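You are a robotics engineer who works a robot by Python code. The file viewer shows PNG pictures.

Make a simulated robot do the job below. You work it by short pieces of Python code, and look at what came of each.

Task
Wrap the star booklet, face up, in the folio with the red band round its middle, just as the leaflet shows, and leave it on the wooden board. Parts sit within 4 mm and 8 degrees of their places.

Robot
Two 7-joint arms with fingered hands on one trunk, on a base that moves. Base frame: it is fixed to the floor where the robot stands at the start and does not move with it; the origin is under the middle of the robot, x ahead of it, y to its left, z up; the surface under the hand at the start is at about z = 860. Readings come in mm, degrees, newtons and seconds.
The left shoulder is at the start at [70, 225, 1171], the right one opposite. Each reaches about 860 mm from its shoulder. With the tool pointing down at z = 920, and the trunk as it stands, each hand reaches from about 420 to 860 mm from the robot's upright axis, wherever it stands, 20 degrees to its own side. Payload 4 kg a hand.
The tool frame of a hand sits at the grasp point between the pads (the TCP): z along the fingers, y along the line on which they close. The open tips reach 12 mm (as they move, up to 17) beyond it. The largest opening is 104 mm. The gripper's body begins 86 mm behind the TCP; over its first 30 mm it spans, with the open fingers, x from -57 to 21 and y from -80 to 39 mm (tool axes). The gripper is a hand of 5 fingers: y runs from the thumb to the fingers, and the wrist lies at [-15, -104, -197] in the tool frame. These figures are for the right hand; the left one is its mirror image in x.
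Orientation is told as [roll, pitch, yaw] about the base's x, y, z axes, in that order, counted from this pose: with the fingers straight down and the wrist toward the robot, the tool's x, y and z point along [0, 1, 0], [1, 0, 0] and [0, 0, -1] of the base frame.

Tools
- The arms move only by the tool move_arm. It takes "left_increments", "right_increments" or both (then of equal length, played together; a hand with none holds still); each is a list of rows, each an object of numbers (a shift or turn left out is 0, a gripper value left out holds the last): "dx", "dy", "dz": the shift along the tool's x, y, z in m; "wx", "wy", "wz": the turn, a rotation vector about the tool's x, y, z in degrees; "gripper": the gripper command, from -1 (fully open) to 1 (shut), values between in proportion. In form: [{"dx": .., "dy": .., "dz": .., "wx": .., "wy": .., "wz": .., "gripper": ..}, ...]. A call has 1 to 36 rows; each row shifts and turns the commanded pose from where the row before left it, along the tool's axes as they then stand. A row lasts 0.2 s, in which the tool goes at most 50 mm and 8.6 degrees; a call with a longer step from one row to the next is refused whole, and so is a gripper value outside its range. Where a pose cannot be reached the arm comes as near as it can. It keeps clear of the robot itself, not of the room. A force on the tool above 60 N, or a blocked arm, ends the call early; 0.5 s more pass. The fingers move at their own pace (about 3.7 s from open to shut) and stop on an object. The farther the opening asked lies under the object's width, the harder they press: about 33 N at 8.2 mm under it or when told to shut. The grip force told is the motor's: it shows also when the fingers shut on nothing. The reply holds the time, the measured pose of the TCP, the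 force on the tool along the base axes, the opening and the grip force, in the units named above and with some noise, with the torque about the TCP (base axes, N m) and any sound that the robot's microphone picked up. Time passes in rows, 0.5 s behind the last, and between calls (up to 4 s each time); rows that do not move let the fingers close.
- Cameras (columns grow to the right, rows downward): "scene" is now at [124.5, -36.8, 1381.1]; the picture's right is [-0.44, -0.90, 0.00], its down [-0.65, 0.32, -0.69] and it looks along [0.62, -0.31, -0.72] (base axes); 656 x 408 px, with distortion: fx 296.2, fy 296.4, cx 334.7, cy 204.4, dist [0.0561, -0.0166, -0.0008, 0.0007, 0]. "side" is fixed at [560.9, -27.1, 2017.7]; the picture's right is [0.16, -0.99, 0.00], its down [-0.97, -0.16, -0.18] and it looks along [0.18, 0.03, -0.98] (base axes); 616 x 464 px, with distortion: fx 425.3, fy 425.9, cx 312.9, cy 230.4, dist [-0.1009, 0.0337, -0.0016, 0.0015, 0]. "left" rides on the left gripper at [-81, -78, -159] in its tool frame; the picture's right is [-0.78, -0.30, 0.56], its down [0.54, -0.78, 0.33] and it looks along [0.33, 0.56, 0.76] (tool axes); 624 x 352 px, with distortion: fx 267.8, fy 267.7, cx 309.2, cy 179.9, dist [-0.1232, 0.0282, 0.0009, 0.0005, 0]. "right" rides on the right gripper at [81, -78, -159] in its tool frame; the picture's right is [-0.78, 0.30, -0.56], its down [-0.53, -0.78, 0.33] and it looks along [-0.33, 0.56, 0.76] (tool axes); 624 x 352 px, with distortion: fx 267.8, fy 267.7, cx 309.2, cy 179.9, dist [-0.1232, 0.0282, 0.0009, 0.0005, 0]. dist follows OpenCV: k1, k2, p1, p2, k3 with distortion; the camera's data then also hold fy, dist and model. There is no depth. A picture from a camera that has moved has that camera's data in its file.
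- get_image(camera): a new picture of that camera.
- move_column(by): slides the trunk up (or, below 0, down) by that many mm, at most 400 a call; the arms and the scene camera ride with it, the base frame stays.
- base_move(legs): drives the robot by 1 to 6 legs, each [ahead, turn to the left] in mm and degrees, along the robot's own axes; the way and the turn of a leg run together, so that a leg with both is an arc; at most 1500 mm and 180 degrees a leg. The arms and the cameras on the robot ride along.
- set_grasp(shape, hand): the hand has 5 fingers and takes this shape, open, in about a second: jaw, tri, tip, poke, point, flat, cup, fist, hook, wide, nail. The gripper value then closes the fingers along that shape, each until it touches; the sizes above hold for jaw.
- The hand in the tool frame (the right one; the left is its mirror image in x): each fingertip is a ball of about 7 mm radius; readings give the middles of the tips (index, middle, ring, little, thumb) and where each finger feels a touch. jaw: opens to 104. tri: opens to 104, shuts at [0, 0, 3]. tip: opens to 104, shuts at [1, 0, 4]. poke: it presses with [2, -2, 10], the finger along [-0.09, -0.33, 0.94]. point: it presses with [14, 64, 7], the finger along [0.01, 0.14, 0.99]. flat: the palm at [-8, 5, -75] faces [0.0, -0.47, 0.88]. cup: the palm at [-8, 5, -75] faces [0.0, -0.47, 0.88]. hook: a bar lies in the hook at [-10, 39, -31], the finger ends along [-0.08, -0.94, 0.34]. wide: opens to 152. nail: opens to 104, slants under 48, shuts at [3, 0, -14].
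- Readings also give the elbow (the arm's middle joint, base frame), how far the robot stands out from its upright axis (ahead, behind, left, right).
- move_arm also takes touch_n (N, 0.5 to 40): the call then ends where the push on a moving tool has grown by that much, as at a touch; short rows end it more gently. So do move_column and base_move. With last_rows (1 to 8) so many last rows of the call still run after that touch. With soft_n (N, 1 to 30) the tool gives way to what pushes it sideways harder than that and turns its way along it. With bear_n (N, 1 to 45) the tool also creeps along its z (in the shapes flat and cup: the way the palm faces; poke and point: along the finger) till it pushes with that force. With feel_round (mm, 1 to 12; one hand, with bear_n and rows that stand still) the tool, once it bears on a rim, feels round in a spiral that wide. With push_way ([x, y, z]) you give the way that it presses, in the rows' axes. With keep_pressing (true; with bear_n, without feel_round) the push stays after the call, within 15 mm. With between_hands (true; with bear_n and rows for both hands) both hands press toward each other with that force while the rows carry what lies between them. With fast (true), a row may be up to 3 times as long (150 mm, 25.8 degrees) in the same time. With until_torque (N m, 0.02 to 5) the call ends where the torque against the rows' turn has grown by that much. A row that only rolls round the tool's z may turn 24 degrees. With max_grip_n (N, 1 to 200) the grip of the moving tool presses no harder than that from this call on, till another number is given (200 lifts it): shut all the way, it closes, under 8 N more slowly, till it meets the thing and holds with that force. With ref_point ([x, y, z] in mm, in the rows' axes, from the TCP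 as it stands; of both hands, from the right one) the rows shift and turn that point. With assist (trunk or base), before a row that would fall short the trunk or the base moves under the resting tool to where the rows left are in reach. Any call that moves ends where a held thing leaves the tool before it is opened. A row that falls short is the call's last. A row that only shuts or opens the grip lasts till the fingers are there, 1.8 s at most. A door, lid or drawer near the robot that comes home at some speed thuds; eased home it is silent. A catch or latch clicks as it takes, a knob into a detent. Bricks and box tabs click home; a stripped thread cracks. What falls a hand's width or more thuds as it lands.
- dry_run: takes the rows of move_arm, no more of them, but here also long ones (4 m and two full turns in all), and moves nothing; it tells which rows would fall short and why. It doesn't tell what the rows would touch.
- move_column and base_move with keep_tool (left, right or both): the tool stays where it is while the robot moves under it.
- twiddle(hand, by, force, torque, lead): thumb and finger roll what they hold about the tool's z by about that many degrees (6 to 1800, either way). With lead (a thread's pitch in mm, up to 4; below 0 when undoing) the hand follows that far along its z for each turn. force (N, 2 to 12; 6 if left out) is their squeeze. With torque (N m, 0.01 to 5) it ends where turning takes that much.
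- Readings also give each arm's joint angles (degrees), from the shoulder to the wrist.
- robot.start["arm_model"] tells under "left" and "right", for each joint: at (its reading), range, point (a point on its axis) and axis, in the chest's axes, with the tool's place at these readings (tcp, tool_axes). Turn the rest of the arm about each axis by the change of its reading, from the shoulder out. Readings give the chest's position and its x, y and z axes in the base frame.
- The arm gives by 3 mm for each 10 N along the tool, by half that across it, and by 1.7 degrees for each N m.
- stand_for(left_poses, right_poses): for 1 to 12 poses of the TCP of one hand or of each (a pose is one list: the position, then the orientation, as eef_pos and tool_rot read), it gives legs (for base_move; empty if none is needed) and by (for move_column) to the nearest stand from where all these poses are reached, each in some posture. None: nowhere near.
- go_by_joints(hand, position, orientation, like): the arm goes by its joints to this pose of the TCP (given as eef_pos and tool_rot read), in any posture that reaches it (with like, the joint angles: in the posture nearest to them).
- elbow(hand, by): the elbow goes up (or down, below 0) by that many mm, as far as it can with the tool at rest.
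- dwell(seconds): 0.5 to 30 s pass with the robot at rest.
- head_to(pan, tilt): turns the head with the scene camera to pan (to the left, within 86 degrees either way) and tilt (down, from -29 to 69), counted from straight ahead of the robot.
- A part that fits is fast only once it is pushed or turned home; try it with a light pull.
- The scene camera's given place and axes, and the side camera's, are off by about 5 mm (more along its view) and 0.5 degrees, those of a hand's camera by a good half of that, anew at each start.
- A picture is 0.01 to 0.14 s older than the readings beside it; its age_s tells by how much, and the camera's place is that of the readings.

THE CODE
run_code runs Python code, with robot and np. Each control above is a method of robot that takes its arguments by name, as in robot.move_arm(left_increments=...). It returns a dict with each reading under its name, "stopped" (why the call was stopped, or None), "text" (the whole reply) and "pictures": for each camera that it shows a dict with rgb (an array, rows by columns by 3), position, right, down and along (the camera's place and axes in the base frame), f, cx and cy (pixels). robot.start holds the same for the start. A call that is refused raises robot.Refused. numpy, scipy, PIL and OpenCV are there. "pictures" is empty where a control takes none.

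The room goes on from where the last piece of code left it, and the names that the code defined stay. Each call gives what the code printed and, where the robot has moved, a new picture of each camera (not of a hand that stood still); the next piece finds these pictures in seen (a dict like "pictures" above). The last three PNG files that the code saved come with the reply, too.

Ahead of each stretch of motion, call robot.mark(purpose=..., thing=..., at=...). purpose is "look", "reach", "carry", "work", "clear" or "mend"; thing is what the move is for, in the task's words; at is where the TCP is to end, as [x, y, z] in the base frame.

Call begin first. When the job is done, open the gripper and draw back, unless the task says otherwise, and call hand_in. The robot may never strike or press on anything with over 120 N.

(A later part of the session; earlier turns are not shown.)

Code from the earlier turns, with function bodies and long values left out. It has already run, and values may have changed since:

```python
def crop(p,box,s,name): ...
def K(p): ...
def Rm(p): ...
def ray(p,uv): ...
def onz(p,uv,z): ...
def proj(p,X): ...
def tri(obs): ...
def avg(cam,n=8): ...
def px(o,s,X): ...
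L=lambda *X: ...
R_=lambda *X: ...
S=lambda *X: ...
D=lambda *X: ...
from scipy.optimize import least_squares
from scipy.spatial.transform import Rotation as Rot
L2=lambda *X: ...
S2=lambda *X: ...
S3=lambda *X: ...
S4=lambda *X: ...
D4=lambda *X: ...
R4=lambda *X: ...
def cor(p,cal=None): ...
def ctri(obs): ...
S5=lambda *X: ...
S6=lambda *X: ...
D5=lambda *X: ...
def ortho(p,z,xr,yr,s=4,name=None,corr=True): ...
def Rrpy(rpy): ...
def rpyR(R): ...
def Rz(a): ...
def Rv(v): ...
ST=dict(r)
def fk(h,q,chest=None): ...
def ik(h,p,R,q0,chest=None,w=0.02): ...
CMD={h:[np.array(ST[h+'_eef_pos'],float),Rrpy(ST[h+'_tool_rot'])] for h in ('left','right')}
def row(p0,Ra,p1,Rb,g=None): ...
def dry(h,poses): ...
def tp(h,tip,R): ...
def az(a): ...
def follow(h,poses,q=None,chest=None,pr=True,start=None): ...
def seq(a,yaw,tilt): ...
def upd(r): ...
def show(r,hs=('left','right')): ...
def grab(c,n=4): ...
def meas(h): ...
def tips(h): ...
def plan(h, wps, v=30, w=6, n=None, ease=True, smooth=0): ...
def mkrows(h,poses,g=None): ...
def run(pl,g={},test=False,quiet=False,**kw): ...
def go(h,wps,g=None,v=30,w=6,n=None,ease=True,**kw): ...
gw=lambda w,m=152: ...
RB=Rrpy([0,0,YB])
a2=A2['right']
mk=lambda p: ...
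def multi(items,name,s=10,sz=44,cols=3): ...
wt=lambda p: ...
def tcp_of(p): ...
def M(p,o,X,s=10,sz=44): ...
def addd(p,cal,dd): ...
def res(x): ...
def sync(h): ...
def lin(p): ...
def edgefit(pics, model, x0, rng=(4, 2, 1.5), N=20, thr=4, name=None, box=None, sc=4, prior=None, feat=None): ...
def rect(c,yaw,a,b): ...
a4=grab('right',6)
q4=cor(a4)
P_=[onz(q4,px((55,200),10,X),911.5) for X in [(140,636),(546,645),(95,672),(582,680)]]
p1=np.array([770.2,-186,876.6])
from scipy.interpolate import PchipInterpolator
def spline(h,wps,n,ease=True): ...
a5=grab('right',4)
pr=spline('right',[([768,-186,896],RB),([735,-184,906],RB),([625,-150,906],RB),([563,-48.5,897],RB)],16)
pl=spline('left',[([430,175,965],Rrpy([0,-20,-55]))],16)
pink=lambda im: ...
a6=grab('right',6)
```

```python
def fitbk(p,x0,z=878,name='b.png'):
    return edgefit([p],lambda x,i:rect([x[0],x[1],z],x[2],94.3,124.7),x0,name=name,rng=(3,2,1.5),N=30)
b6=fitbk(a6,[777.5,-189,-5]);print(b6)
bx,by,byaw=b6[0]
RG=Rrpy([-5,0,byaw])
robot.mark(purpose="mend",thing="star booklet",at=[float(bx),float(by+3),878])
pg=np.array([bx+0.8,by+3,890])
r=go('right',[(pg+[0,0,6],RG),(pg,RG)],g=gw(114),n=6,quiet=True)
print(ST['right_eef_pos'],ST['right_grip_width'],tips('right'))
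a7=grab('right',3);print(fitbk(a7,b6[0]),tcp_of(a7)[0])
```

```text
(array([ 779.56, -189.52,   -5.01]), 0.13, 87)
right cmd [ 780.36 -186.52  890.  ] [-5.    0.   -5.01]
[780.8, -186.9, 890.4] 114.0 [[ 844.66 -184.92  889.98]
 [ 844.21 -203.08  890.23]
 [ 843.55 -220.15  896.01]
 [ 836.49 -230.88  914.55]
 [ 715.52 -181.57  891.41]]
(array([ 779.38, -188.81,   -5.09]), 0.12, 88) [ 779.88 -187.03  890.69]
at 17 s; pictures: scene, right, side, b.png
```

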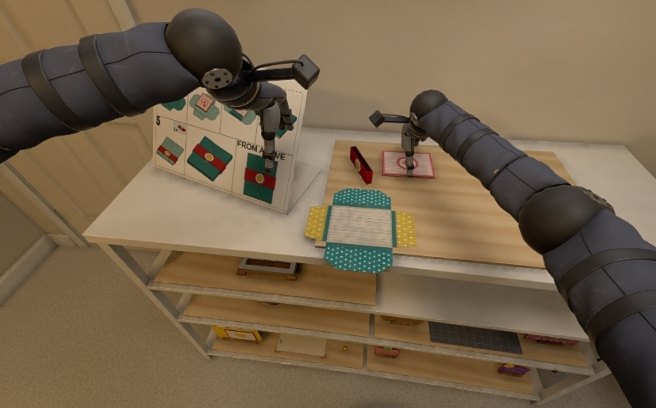

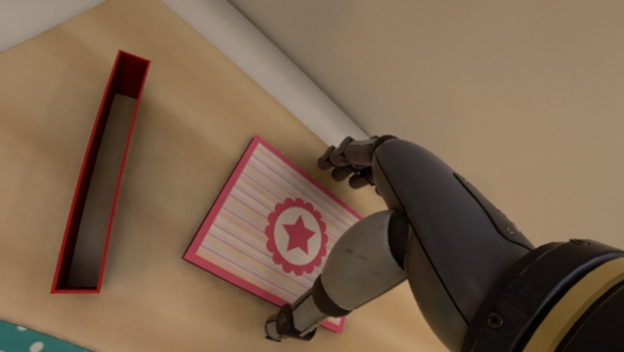

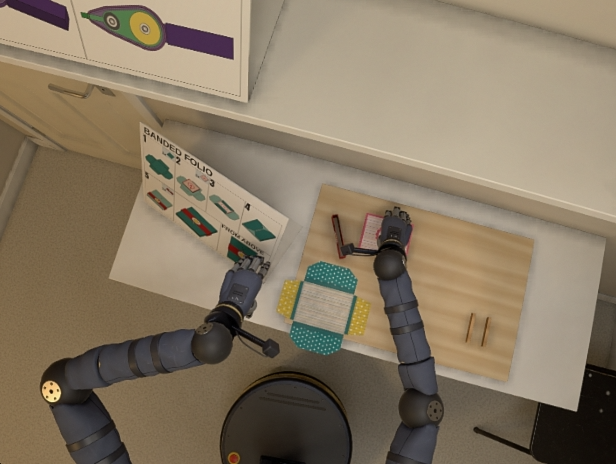

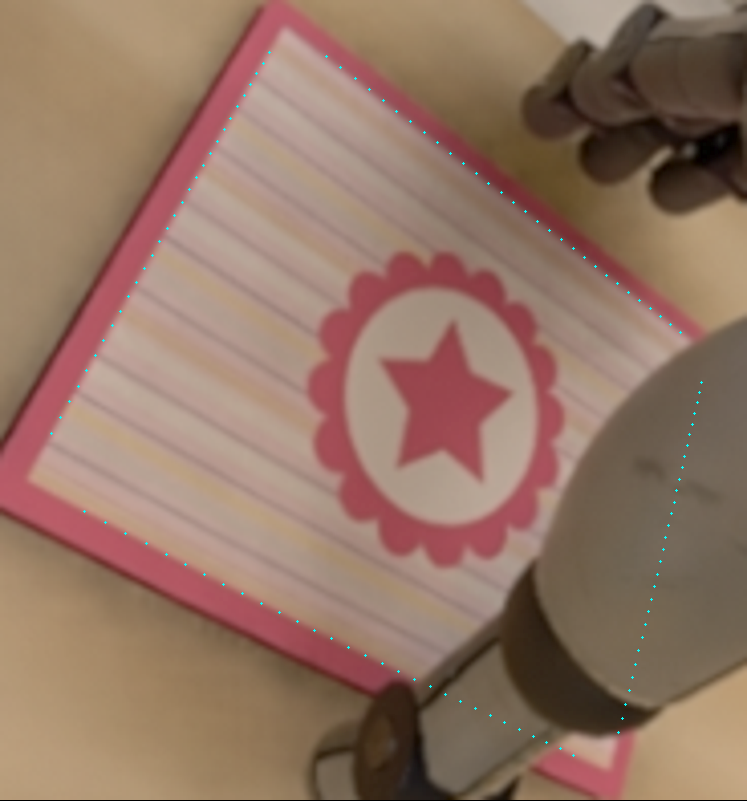

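```python
pg=np.array([780.2,-186.3,876.5])
ps=plan('right',[(pg,RG)],n=4)
r=run({'right':ps+[(pg,RG)]*5},{'right':[None]*4+[gw(85)]*5},max_grip_n=5)
print(tips('right'))
```

```text
stopped: None t 19.2
right_eef_pos: [780.8, -186.1, 879.1]
right_tool_rot: [-4.9, -0.3, -4.6]
right_ft_force: [-0.3, 1.0, 3.8]
right_mean force: [-0.18, 0.28, 4.47]
right_ft_torque: [-0.06, -0.16, 0.0]
right_grip_width: 98.4
right_grip_force: 5.2
right_fingertips: [[5.9, 57.8, 2.6], [-10.6, 58.8, 2.9], [-28.3, 55.5, 0.7], [-43.2, 51.2, -16.1], [-0.1, -56.8, 2.7]]
right_touch: [[6.7, 52.6, 3.0], [-8.1, 59.8, 9.9], [-26.6, 52.2, 6.3], -, [-0.7, -51.7, 3.6]]
right_joint angles: [72.8, 12.9, -64.5, 39.8, 39.6, -60.0, 32.5]
right joints allow a turn about the tool's z of: [30.0, -30.0]
chest position: [-0.4, 0.4, 1171.1]
right cmd [ 780.2 -186.3  876.5] [-5.    0.   -5.01]
[[ 838.88 -185.1   876.31]
 [ 838.55 -201.59  877.42]
 [ 833.85 -218.72  881.11]
 [ 828.39 -231.73  899.1 ]
 [ 724.17 -181.88  876.12]]
at 19 s; pictures: scene, right, side
```

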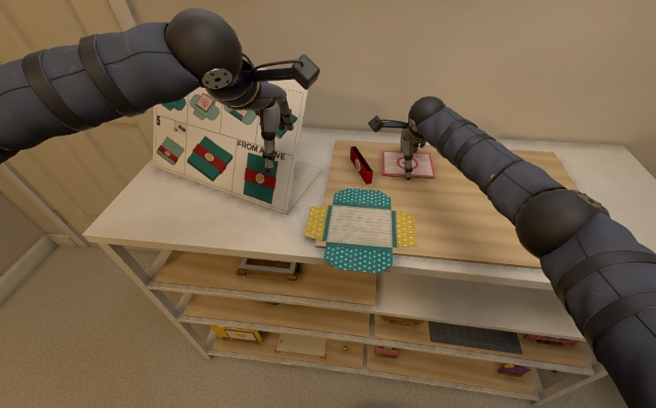

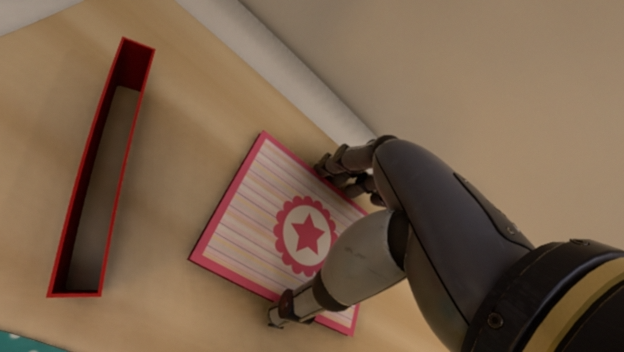

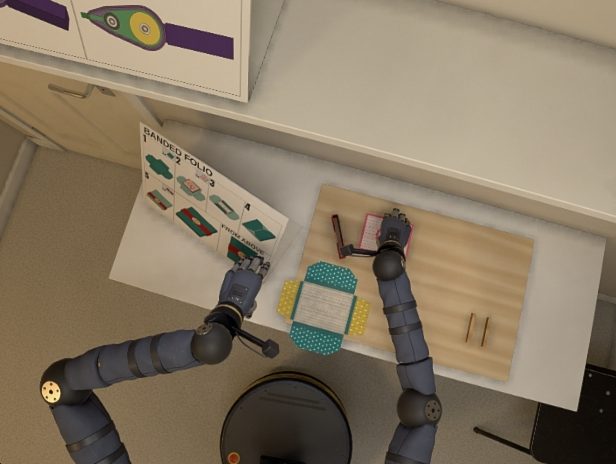

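```python
a8=grab('right',3);b8=fitbk(a8,[780.5,-188.5,-5]);print(b8,tcp_of(a8)[0])
robot.mark(purpose="carry",thing="star booklet",at=[563,-48,881])
ps=[(pg+[dx,0,dz],RG) for dx,dz in((0,1.5),(0,3),(0,5),(0,8),(-1,12),(-3,16))]
r=run({'right':ps})
print(tips('right'))
a9=grab('right',3)
crop(a9,(170,110,400,345),4,'c.png')
crop(grab('left',3),(400,0,560,110),7,'a.png')
```

```text
(array([ 779.67, -189.2 ,   -4.78]), 0.12, 89) [ 780.77 -186.64  880.  ]
stopped: None t 20.7
right_eef_pos: [776.1, -186.5, 892.9]
right_tool_rot: [-4.7, 0.1, -4.7]
right_ft_force: [-0.7, 0.0, -0.3]
right_ft_torque: [0.01, -0.02, 0.0]
right_grip_width: 98.1
right_grip_force: 5.3
right_fingertips: [[5.9, 57.8, 2.6], [-10.6, 57.5, 2.7], [-28.3, 55.5, 0.7], [-43.2, 51.2, -16.1], [-0.1, -56.8, 2.7]]
right_touch: [[6.1, 53.0, 3.8], [-12.1, 52.4, 5.0], -, -, [0.0, -51.7, 3.0]]
right_joint angles: [73.4, 14.1, -64.0, 42.7, 39.9, -62.6, 32.8]
right joints allow a turn about the tool's z of: [40.0, -40.0]
chest position: [1.2, -0.3, 1171.0]
right cmd [ 777.2 -186.3  892.5] [-5.    0.   -5.01]
[[ 834.16 -185.59  889.72]
 [ 832.52 -201.96  890.98]
 [ 829.1  -219.21  894.42]
 [ 823.74 -232.29  912.4 ]
 [ 719.46 -182.17  890.32]]
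at 21 s; pictures: scene, right, side, b.png, c.png, a.png
```

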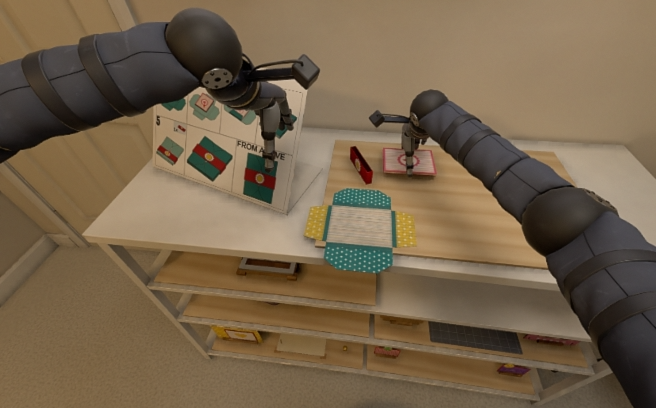

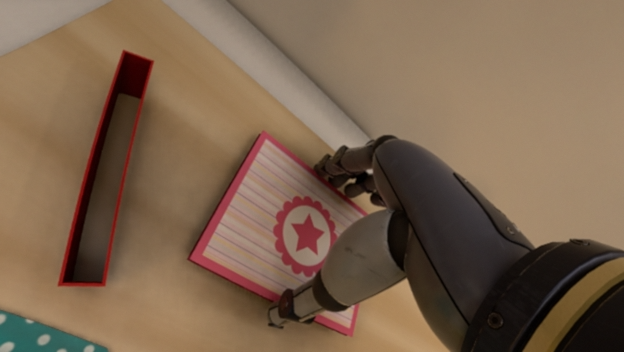

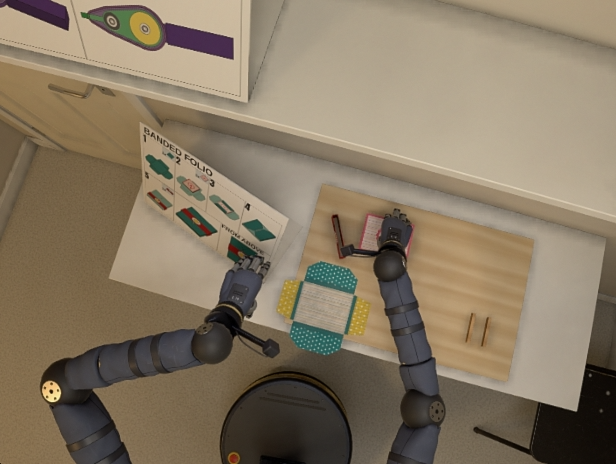

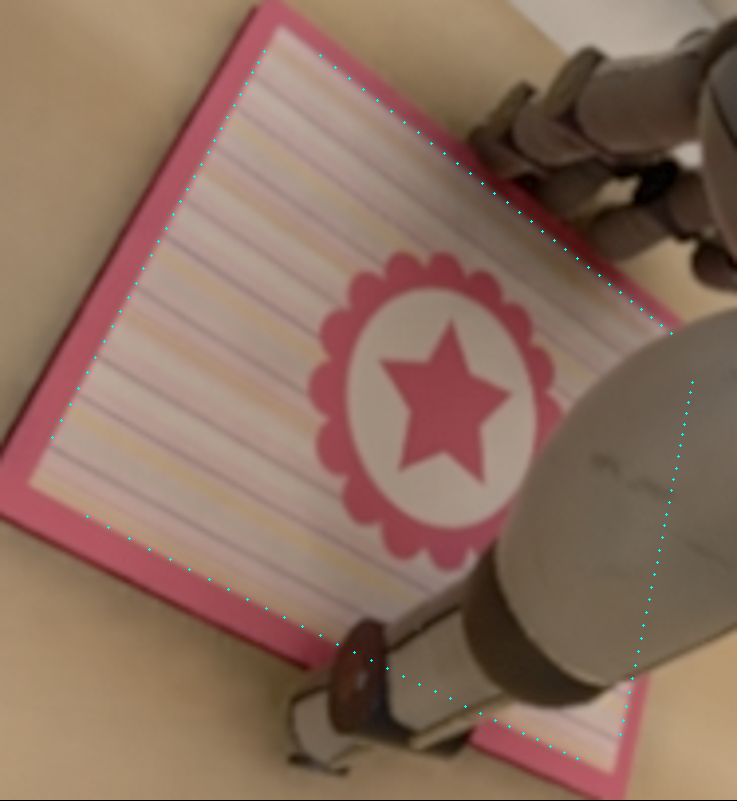

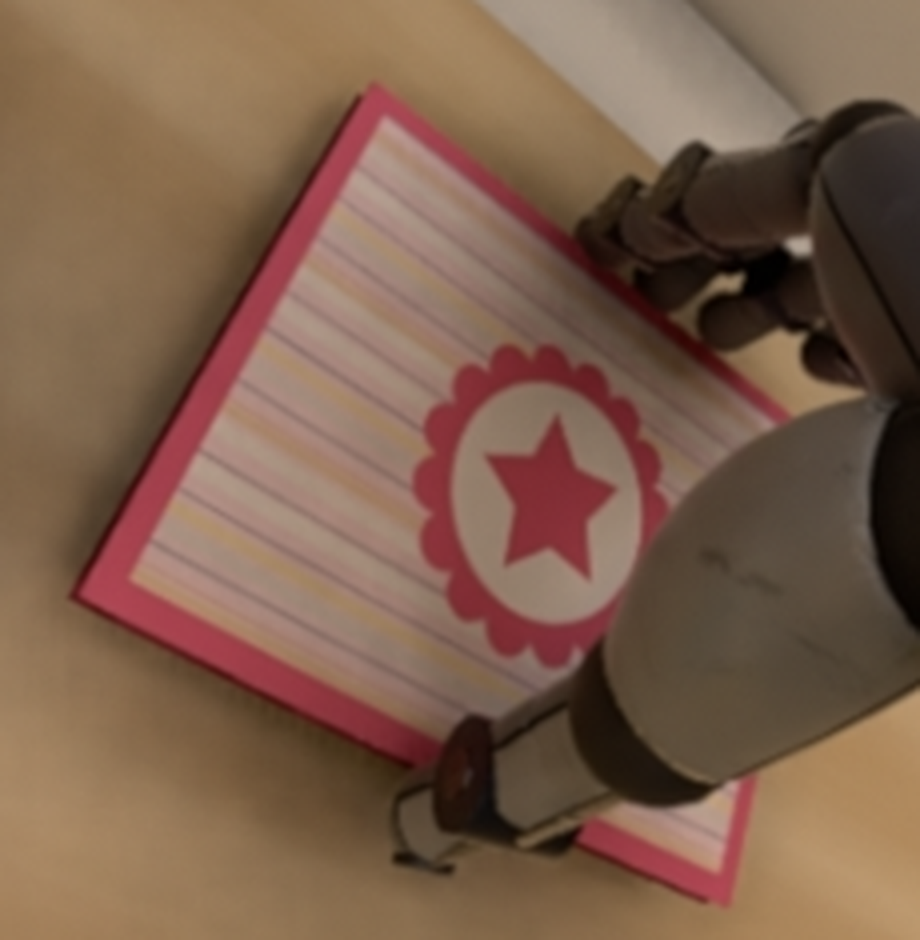

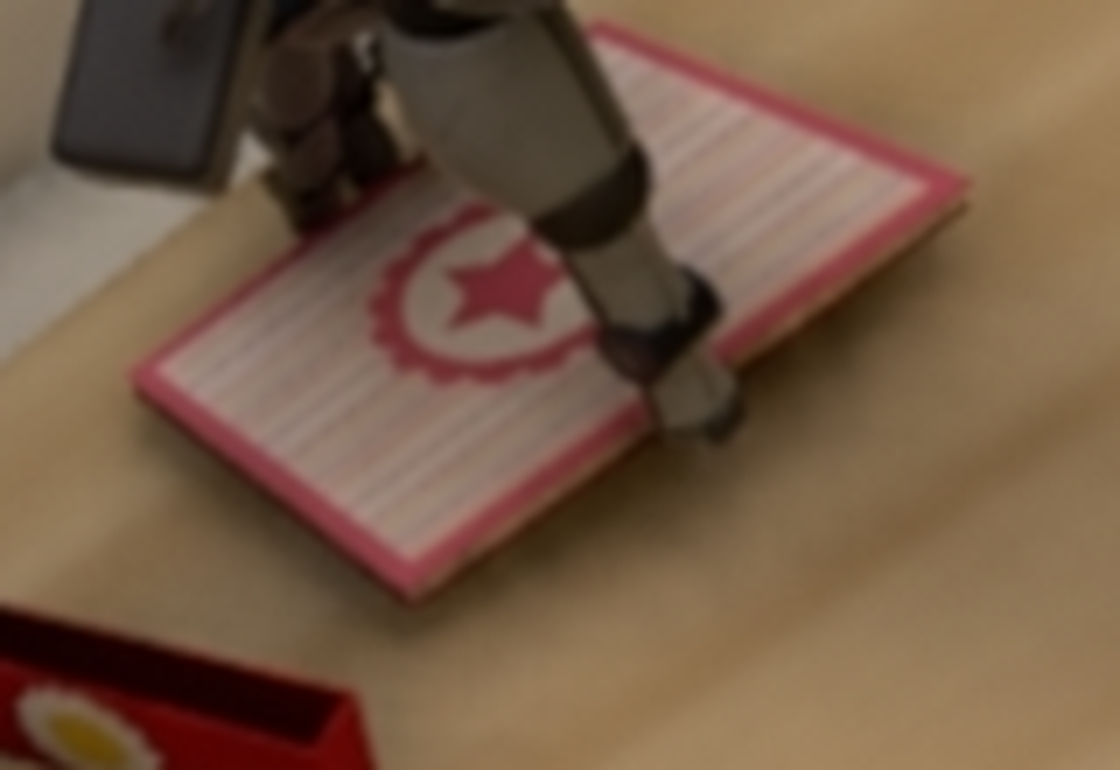

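```python
RP=Rrpy([-5,0,-5.9])
pr=spline('right',[([735,-184,897],RG),([625,-150,897],RP),([564,-48.3,890],RP)],16)
pl=spline('left',[([425,185,965],Rrpy([0,-20,-55]))],13);pl+=[pl[-1]]*3
if run({'right':pr,'left':pl},test=True):
    r=run({'right':pr,'left':pl})
a10=grab('right',4);l10=grab('left',4)
crop(a10,(120,80,420,352),4,'c.png')
```

```text
every row is in reach
stopped: None t 24.2
left_eef_pos: [425.4, 185.3, 967.1]
left_tool_rot: [-0.2, -19.9, -54.7]
left_ft_force: [1.3, 0.2, -0.4]
left_ft_torque: [0.01, -0.02, 0.03]
left_grip_width: 103.4
left_grip_force: 0.1
left_fingertips: [[-6.6, 57.9, 3.2], [11.1, 58.4, 4.3], [28.2, 60.2, 0.2], [43.2, 56.7, -20.1], [0.4, -59.2, 1.8]]
left_joint angles: [76.0, 82.9, -87.3, 132.0, 91.1, -26.5, -11.6]
right_eef_pos: [564.0, -47.5, 891.0]
right_tool_rot: [-5.0, 0.0, -5.8]
right_ft_force: [0.4, -0.2, -0.6]
right_ft_torque: [-0.02, 0.02, -0.01]
right_grip_width: 97.5
right_grip_force: 4.8
right_fingertips: [[5.6, 57.2, 3.7], [-10.6, 57.5, 2.7], [-28.3, 55.5, 0.7], [-43.2, 51.2, -16.1], [-0.1, -56.8, 2.7]]
right_touch: [[5.9, 51.1, 3.2], [-10.9, 51.9, 4.9], -, -, [0.8, -52.3, 2.9]]
right_joint angles: [62.0, 20.3, -70.3, 100.4, 27.9, -97.1, 70.1]
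left joints allow a turn about the tool's z of: [190.0, 0.0]
right joints allow a turn about the tool's z of: [120.0, -180.0]
chest position: [-0.1, 0.3, 1171.1]
right cmd [564.  -48.3 890. ] [-5.   0.  -5.9]
left cmd [425. 185. 965.] [  0. -20. -55.]
at 24 s; pictures: scene, right, left, side, c.png
```

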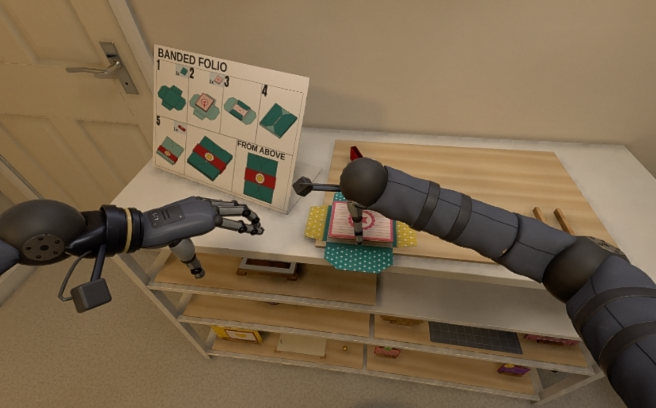

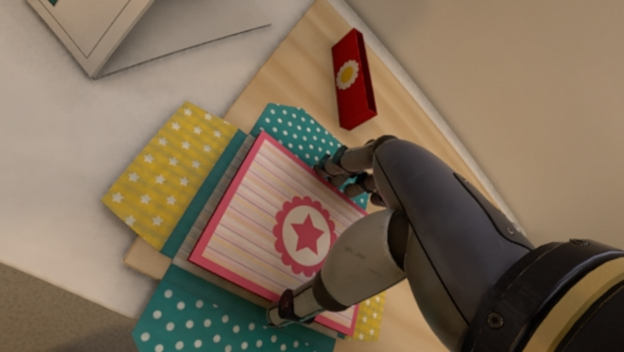

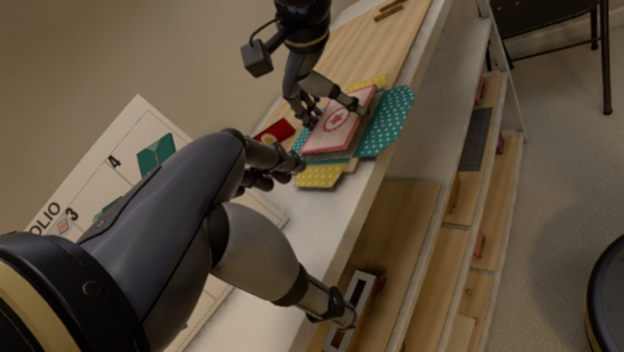

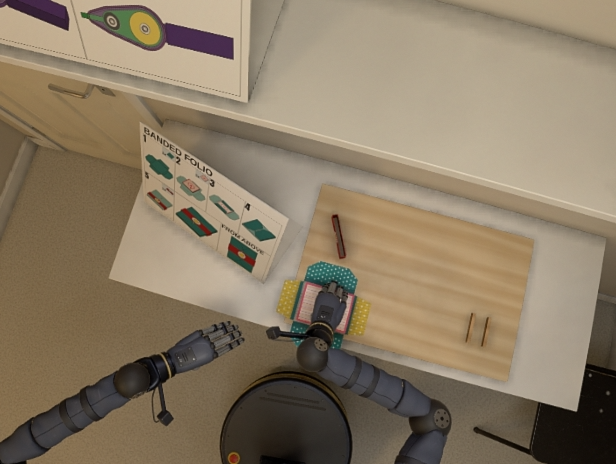

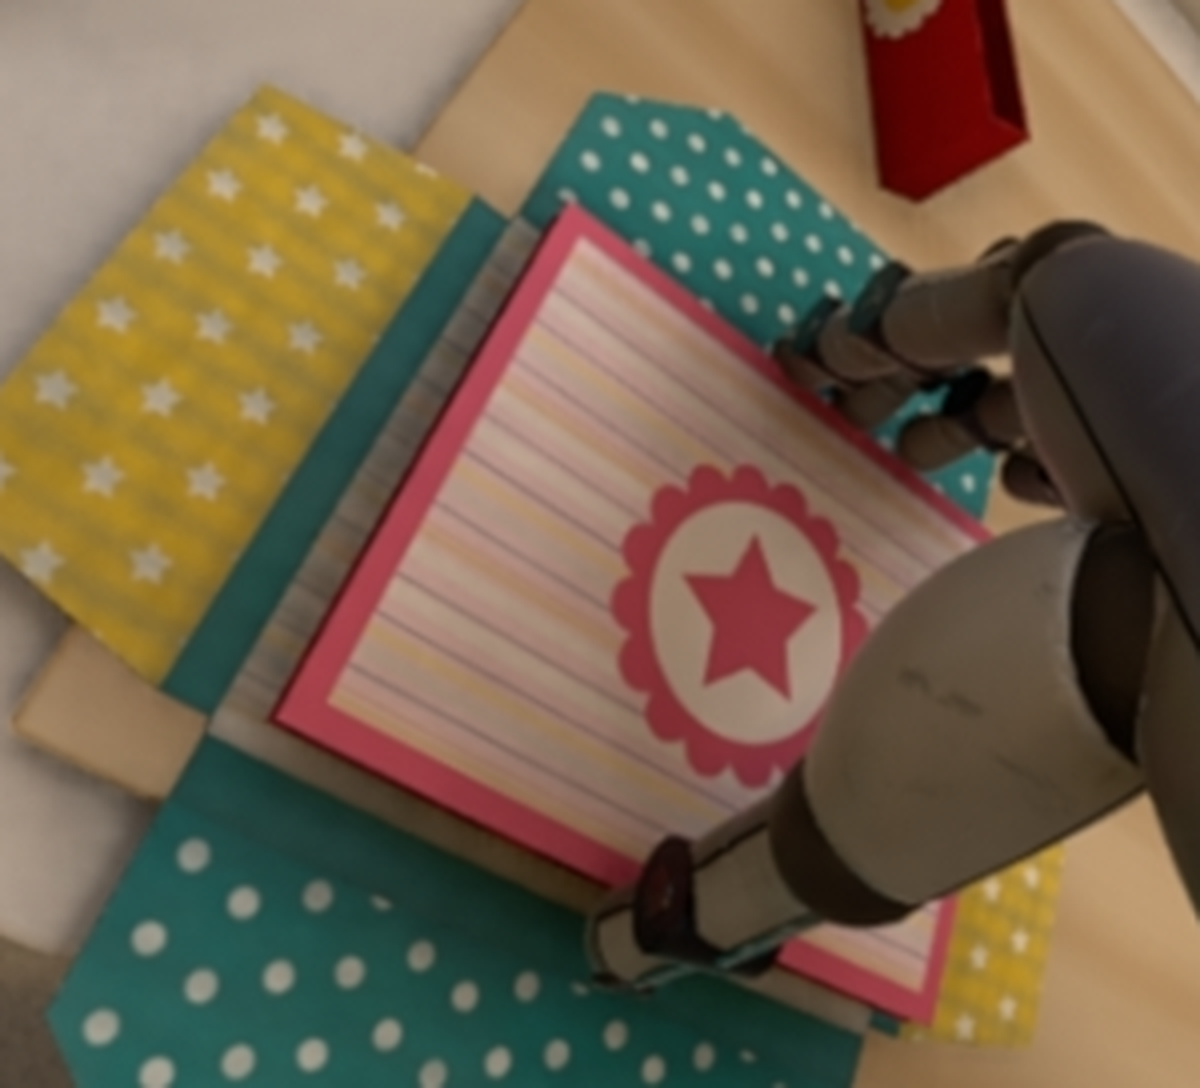

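```python
q=cor(a10);t10=tcp_of(a10)[0];print(t10)
F=lambda X,z=871.5:onz(q,px((120,80),4,X),z)
cs={k:F(X) for k,X in dict(FL=(517,213),NL=(205,731),NR=(866,1036),spF=(474,194),spN=(160,688),spN2=(208,715),spF2=(510,220),yF=(265,82),tshF=(595,90),ttF=(726,108),tshN=(46,1015),tsp=(166,800)).items()}
cs['yN']=onz(q,(101.3,199.5),871.5)
cen=(cs['FL']+cs['NR'])/2;print(cen)
for k,v in cs.items(): print(k,v,Rz(5.85)@(v-cen))
print(fitbk(a10,[563,-50.5,-5.9],z=t10[2]-2))
sc=grab('scene',6);crop(sc,(145,40,320,220),6,'a.png')
crop(l10,(280,70,430,200),7,'c.png')
```

```text
[563.83 -49.3  893.17]
[563.03 -51.23 871.5 ]
FL [625.53  13.8  871.5 ] [55.54 71.06  0.  ]
NL [514.7   25.09 871.5 ] [-55.86  70.99   0.  ]
NR [ 500.54 -116.26  871.5 ] [-55.54 -71.06   0.  ]
spF [623.66  23.14 871.5 ] [52.73 80.17  0.  ]
spN [518.    33.56 871.5 ] [-53.44  79.76   0.  ]
spN2 [516.96  25.65 871.5 ] [-53.67  71.79   0.  ]
spF2 [623.11  14.48 871.5 ] [53.07 71.5   0.  ]
yF [619.26  66.01 871.5 ] [ 43.98 122.36   0.  ]
tshF [666.07   9.73 871.5 ] [96.29 71.15  0.  ]
ttF [687.62 -21.77 871.5 ] [120.93  42.01   0.  ]
tshN [473.84  29.05 871.5 ] [-96.91  70.77   0.  ]
tsp [503.96  26.11 871.5 ] [-66.65  70.92   0.  ]
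yN [531.56  74.51 871.5 ] [-44.13 121.88   0.  ]
(array([562.49, -51.61,  -5.61]), 0.16, 88)
at 24 s; pictures: b.png, a.png, c.png
```

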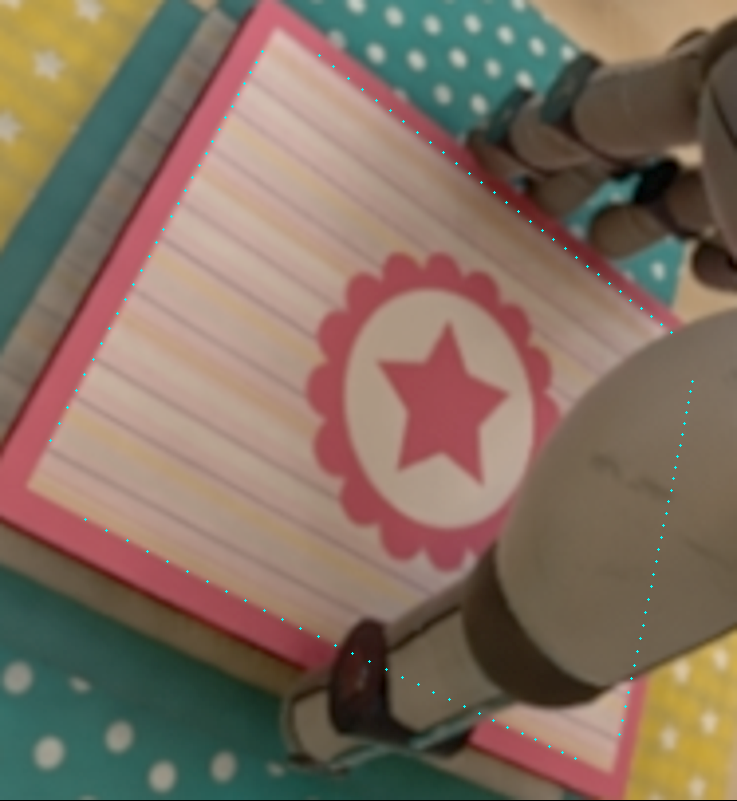

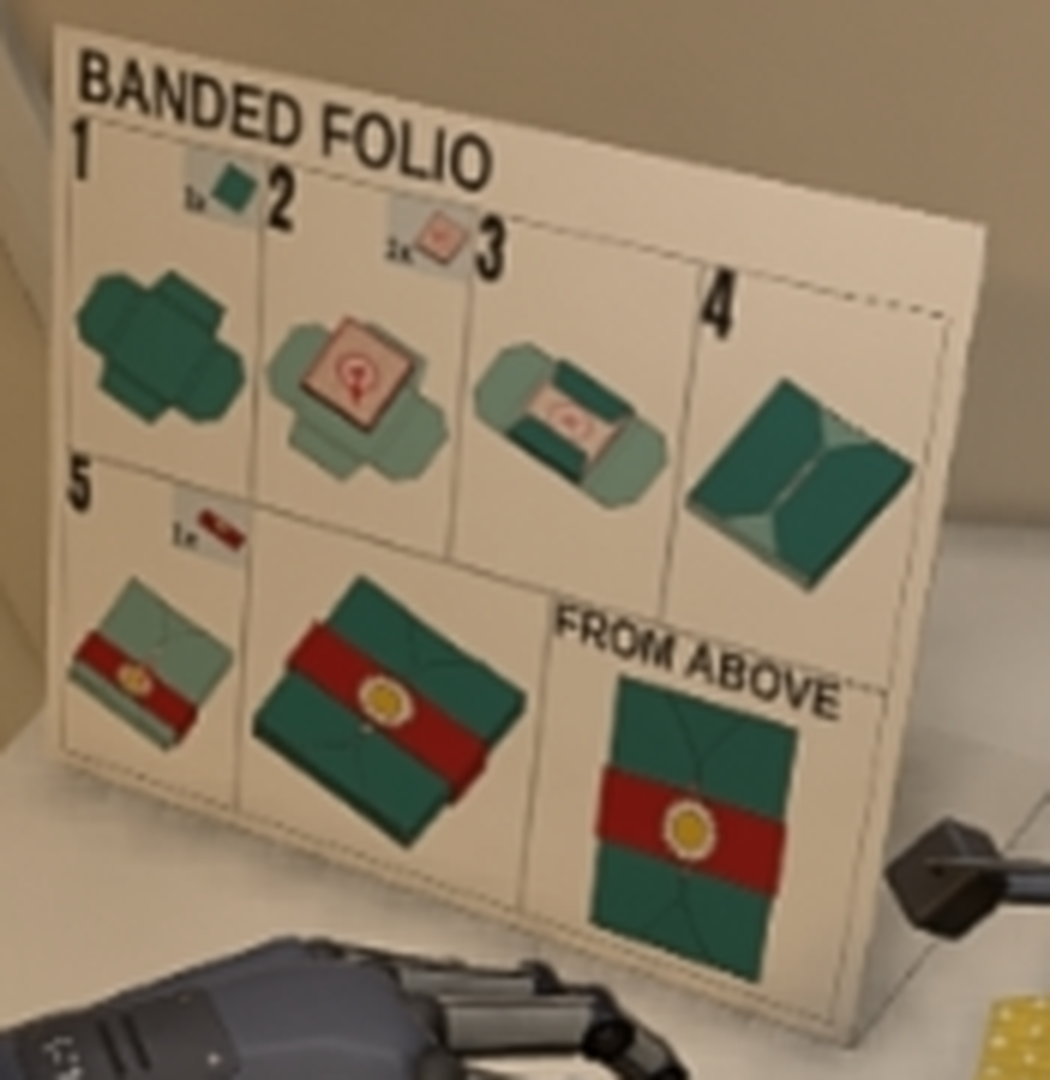

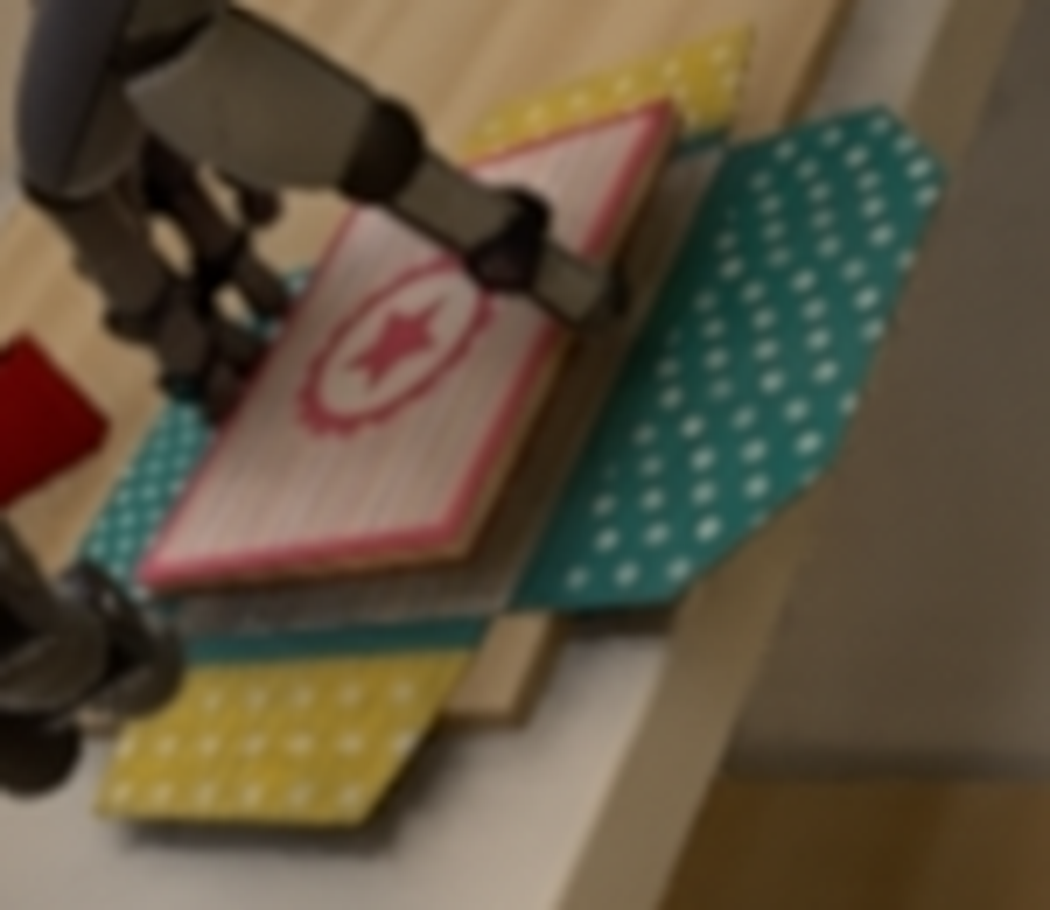

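```python
r=run({'right':[(np.array([563.8,-47.3,z]),RP) for z in (886,883,881,879,878,877,876,875,874)]},touch_n=5)
print(tips('right'))
a11=grab('right',4)
crop(a11,(120,80,420,352),4,'c.png')
```

```text
stopped: stopped in row 8 (right hand): the force on the tool changed by as much as was asked; the commanded pose now lies on the row's line, as far along as the tool got t 26.3
right_eef_pos: [563.3, -47.9, 879.8]
right_tool_rot: [-4.9, -0.4, -5.8]
right_ft_force: [0.6, 0.0, 0.6]
right_ft_torque: [0.02, 0.01, -0.02]
right_grip_width: 97.6
right_grip_force: 5.2
right_fingertips: [[5.6, 57.2, 3.7], [-11.8, 58.5, 2.6], [-28.3, 55.5, 0.7], [-43.2, 51.2, -16.1], [0.0, -57.3, 2.5]]
right_touch: [[6.7, 51.7, 3.6], [-12.3, 52.0, 4.1], -, -, [0.0, -52.1, 3.0]]
right_joint angles: [60.9, 20.1, -70.9, 99.9, 26.5, -96.0, 70.6]
right joints allow a turn about the tool's z of: [120.0, -180.0]
chest position: [-0.5, 0.0, 1171.1]
stopped in row 8 (right hand): the force on the tool changed by as much as was asked; the commanded pose now lies on the row's line, as far along as the tool got
right cmd [563.3 -47.9 879.8] [-4.9 -0.4 -5.8]
[[620.77 -48.45 876.03]
 [620.3  -65.73 878.63]
 [615.65 -81.62 881.91]
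 [609.89 -94.51 899.89]
 [506.29 -42.32 876.91]]
at 26 s; pictures: scene, right, side, c.png
```

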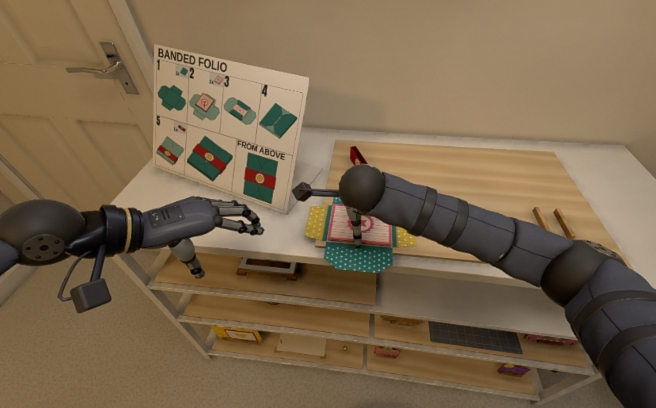

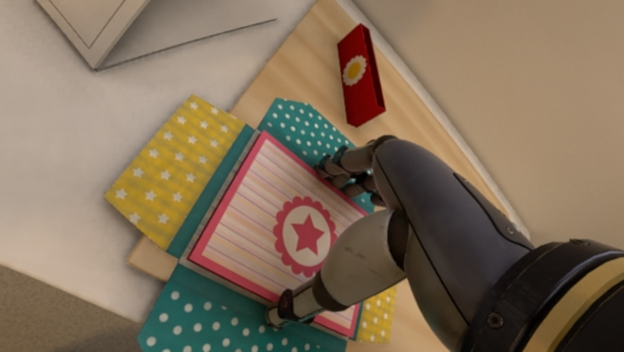

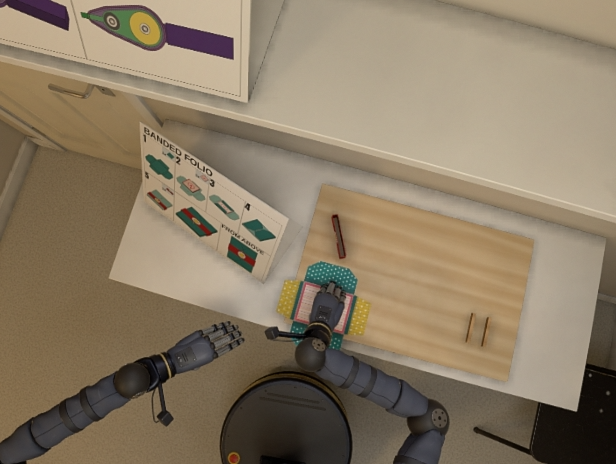

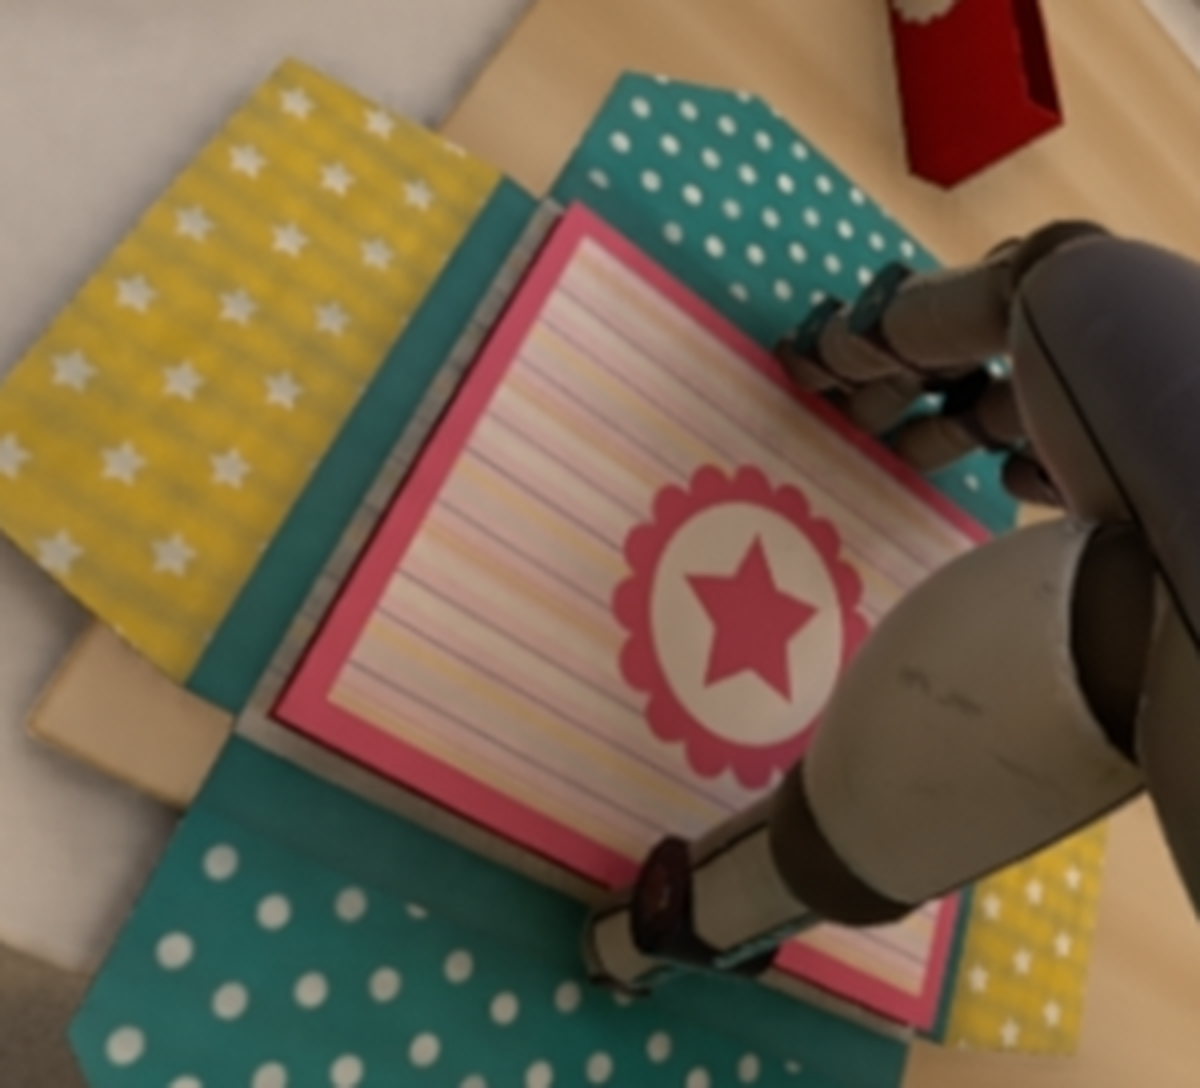

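```python
def rigid(p,uvs,loc,x0,z=None):
    q=cor(p);loc=np.array(loc,float)
    def f(x):
        W=loc@Rz(x[2]).T+[x[0],x[1],x[3] if z is None else z]
        return (proj(q,W)-np.array(uvs)).ravel()
    s=least_squares(f,x0);return s.x,np.abs(s.fun).max().round(2)
U=lambda Xs:[px((120,80),4,X) for X in Xs]
print(tcp_of(a11)[0])
print(rigid(a11,U([(546,193),(232,731),(910,1040)]),[(54.5,70,0),(-54.5,70,0),(-54.5,-70,0)],[563,-51,-6,872]))
print(rigid(a11,U([(574,199),(274,712),(932,1028)]),[(52,66.5,0),(-52,66.5,0),(-52,-66.5,0)],[563,-51,-6,880]))
print(fitbk(a11,[562.5,-51,-5.9],z=880.5))
```

```text
[564.58 -48.02 881.49]
(array([563.06, -49.53,  -5.54, 872.94]), np.float64(0.57))
(array([563.22, -49.25,  -6.01, 880.49]), np.float64(0.83))
(array([562.82, -50.25,  -6.23]), 0.14, 89)
at 26 s; pictures: b.png
```

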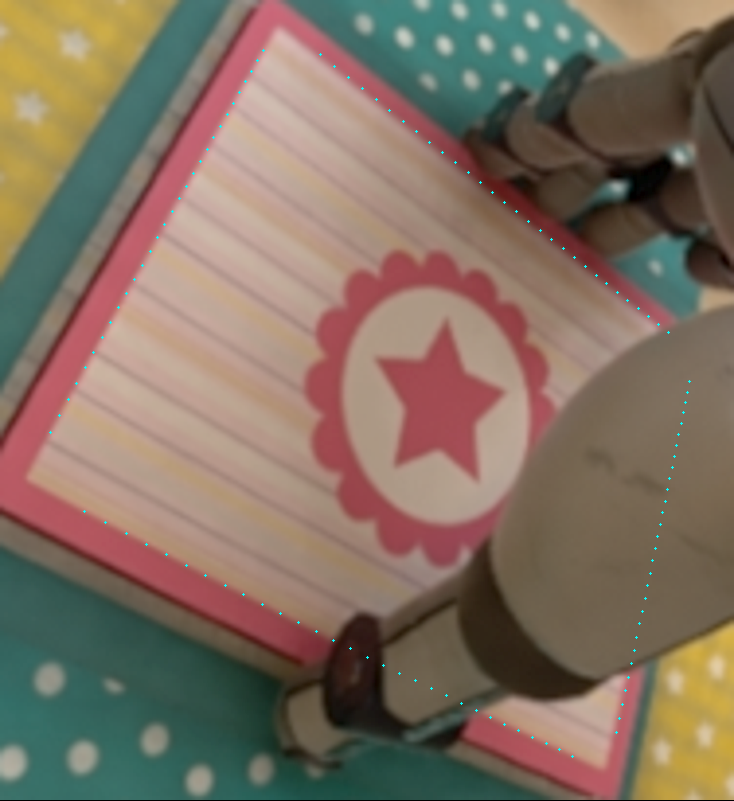

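```python
C=np.array([542.6,-55,870.])
robot.mark(purpose="work",thing="folio",at=[542,-53,878])
p0=np.array([563.5,-47.7,879.8]);CMD['right']=[p0,RP]
r=run({'right':[(p0,RP),(p0-[0,0,.7],RP),(p0-[0,0,1.5],RP)]},{'right':gw(110)})
p0=p0-[0,0,1.5];c0=np.array([562.5,-49.7,0]);off=p0-c0
n=13;ps=[(p0,RP)]*4
for t in np.linspace(0,1,n+1)[1:]:
    t=0.4*t+0.6*(3*t*t-2*t**3)
    ps.append((c0+(np.array([C[0],C[1],0])-c0)*t**1.6+Rz(40*t)@off,Rz(40*t)@RP))
r=run({'right':ps},bear_n=7,keep_pressing=True)
a12=grab('right',4);l12=grab('left',4)
crop(a12,(120,80,420,352),4,'c.png');crop(l12,(280,70,450,220),6,'a.png')
```

```text
stopped: None t 27.8
right_eef_pos: [564.6, -47.1, 878.5]
right_tool_rot: [-4.8, 0.0, -5.9]
right_ft_force: [-0.1, 0.2, 2.3]
right_ft_torque: [-0.01, -0.12, -0.04]
right_grip_width: 112.4
right_grip_force: 0.0
right_fingertips: [[5.6, 61.9, 1.5], [-11.3, 62.2, 2.1], [-27.8, 61.6, -0.8], [-42.3, 58.8, -20.2], [-0.4, -61.6, -0.7]]
right_touch: [-, [-6.7, 65.1, 9.0], -, -, -]
right_joint angles: [60.9, 20.0, -70.9, 99.5, 26.7, -96.0, 70.4]
right joints allow a turn about the tool's z of: [120.0, -180.0]
chest position: [-0.2, 0.0, 1171.2]
right cmd [563.5 -47.7 878.3] [-5.   0.  -5.9]
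stopped: None t 31.7
right_eef_pos: [543.9, -53.2, 877.8]
right_tool_rot: [-5.3, -0.8, 33.7]
right_ft_force: [1.4, -1.2, 6.6]
right_still pressing with: 7
right_ft_torque: [0.17, -0.38, -0.12]
right_grip_width: 110.4
right_grip_force: 0.1
right_fingertips: [[5.6, 61.9, 1.5], [-9.8, 62.5, 2.0], [-27.8, 61.6, -0.8], [-42.8, 58.6, -21.3], [-0.3, -63.3, 0.5]]
right_touch: [-, [-6.3, 65.9, 8.9], -, -, [0.0, -59.5, 5.7]]
right_joint angles: [60.4, 33.0, -70.9, 107.3, 41.3, -70.3, 35.5]
right joints allow a turn about the tool's z of: [140.0, -190.0]
chest position: [-0.1, -0.3, 1171.9]
right cmd [543.9 -53.2 877.8] [-5.3 -0.8 33.7]
at 32 s; pictures: scene, right, side, c.png, a.png
```

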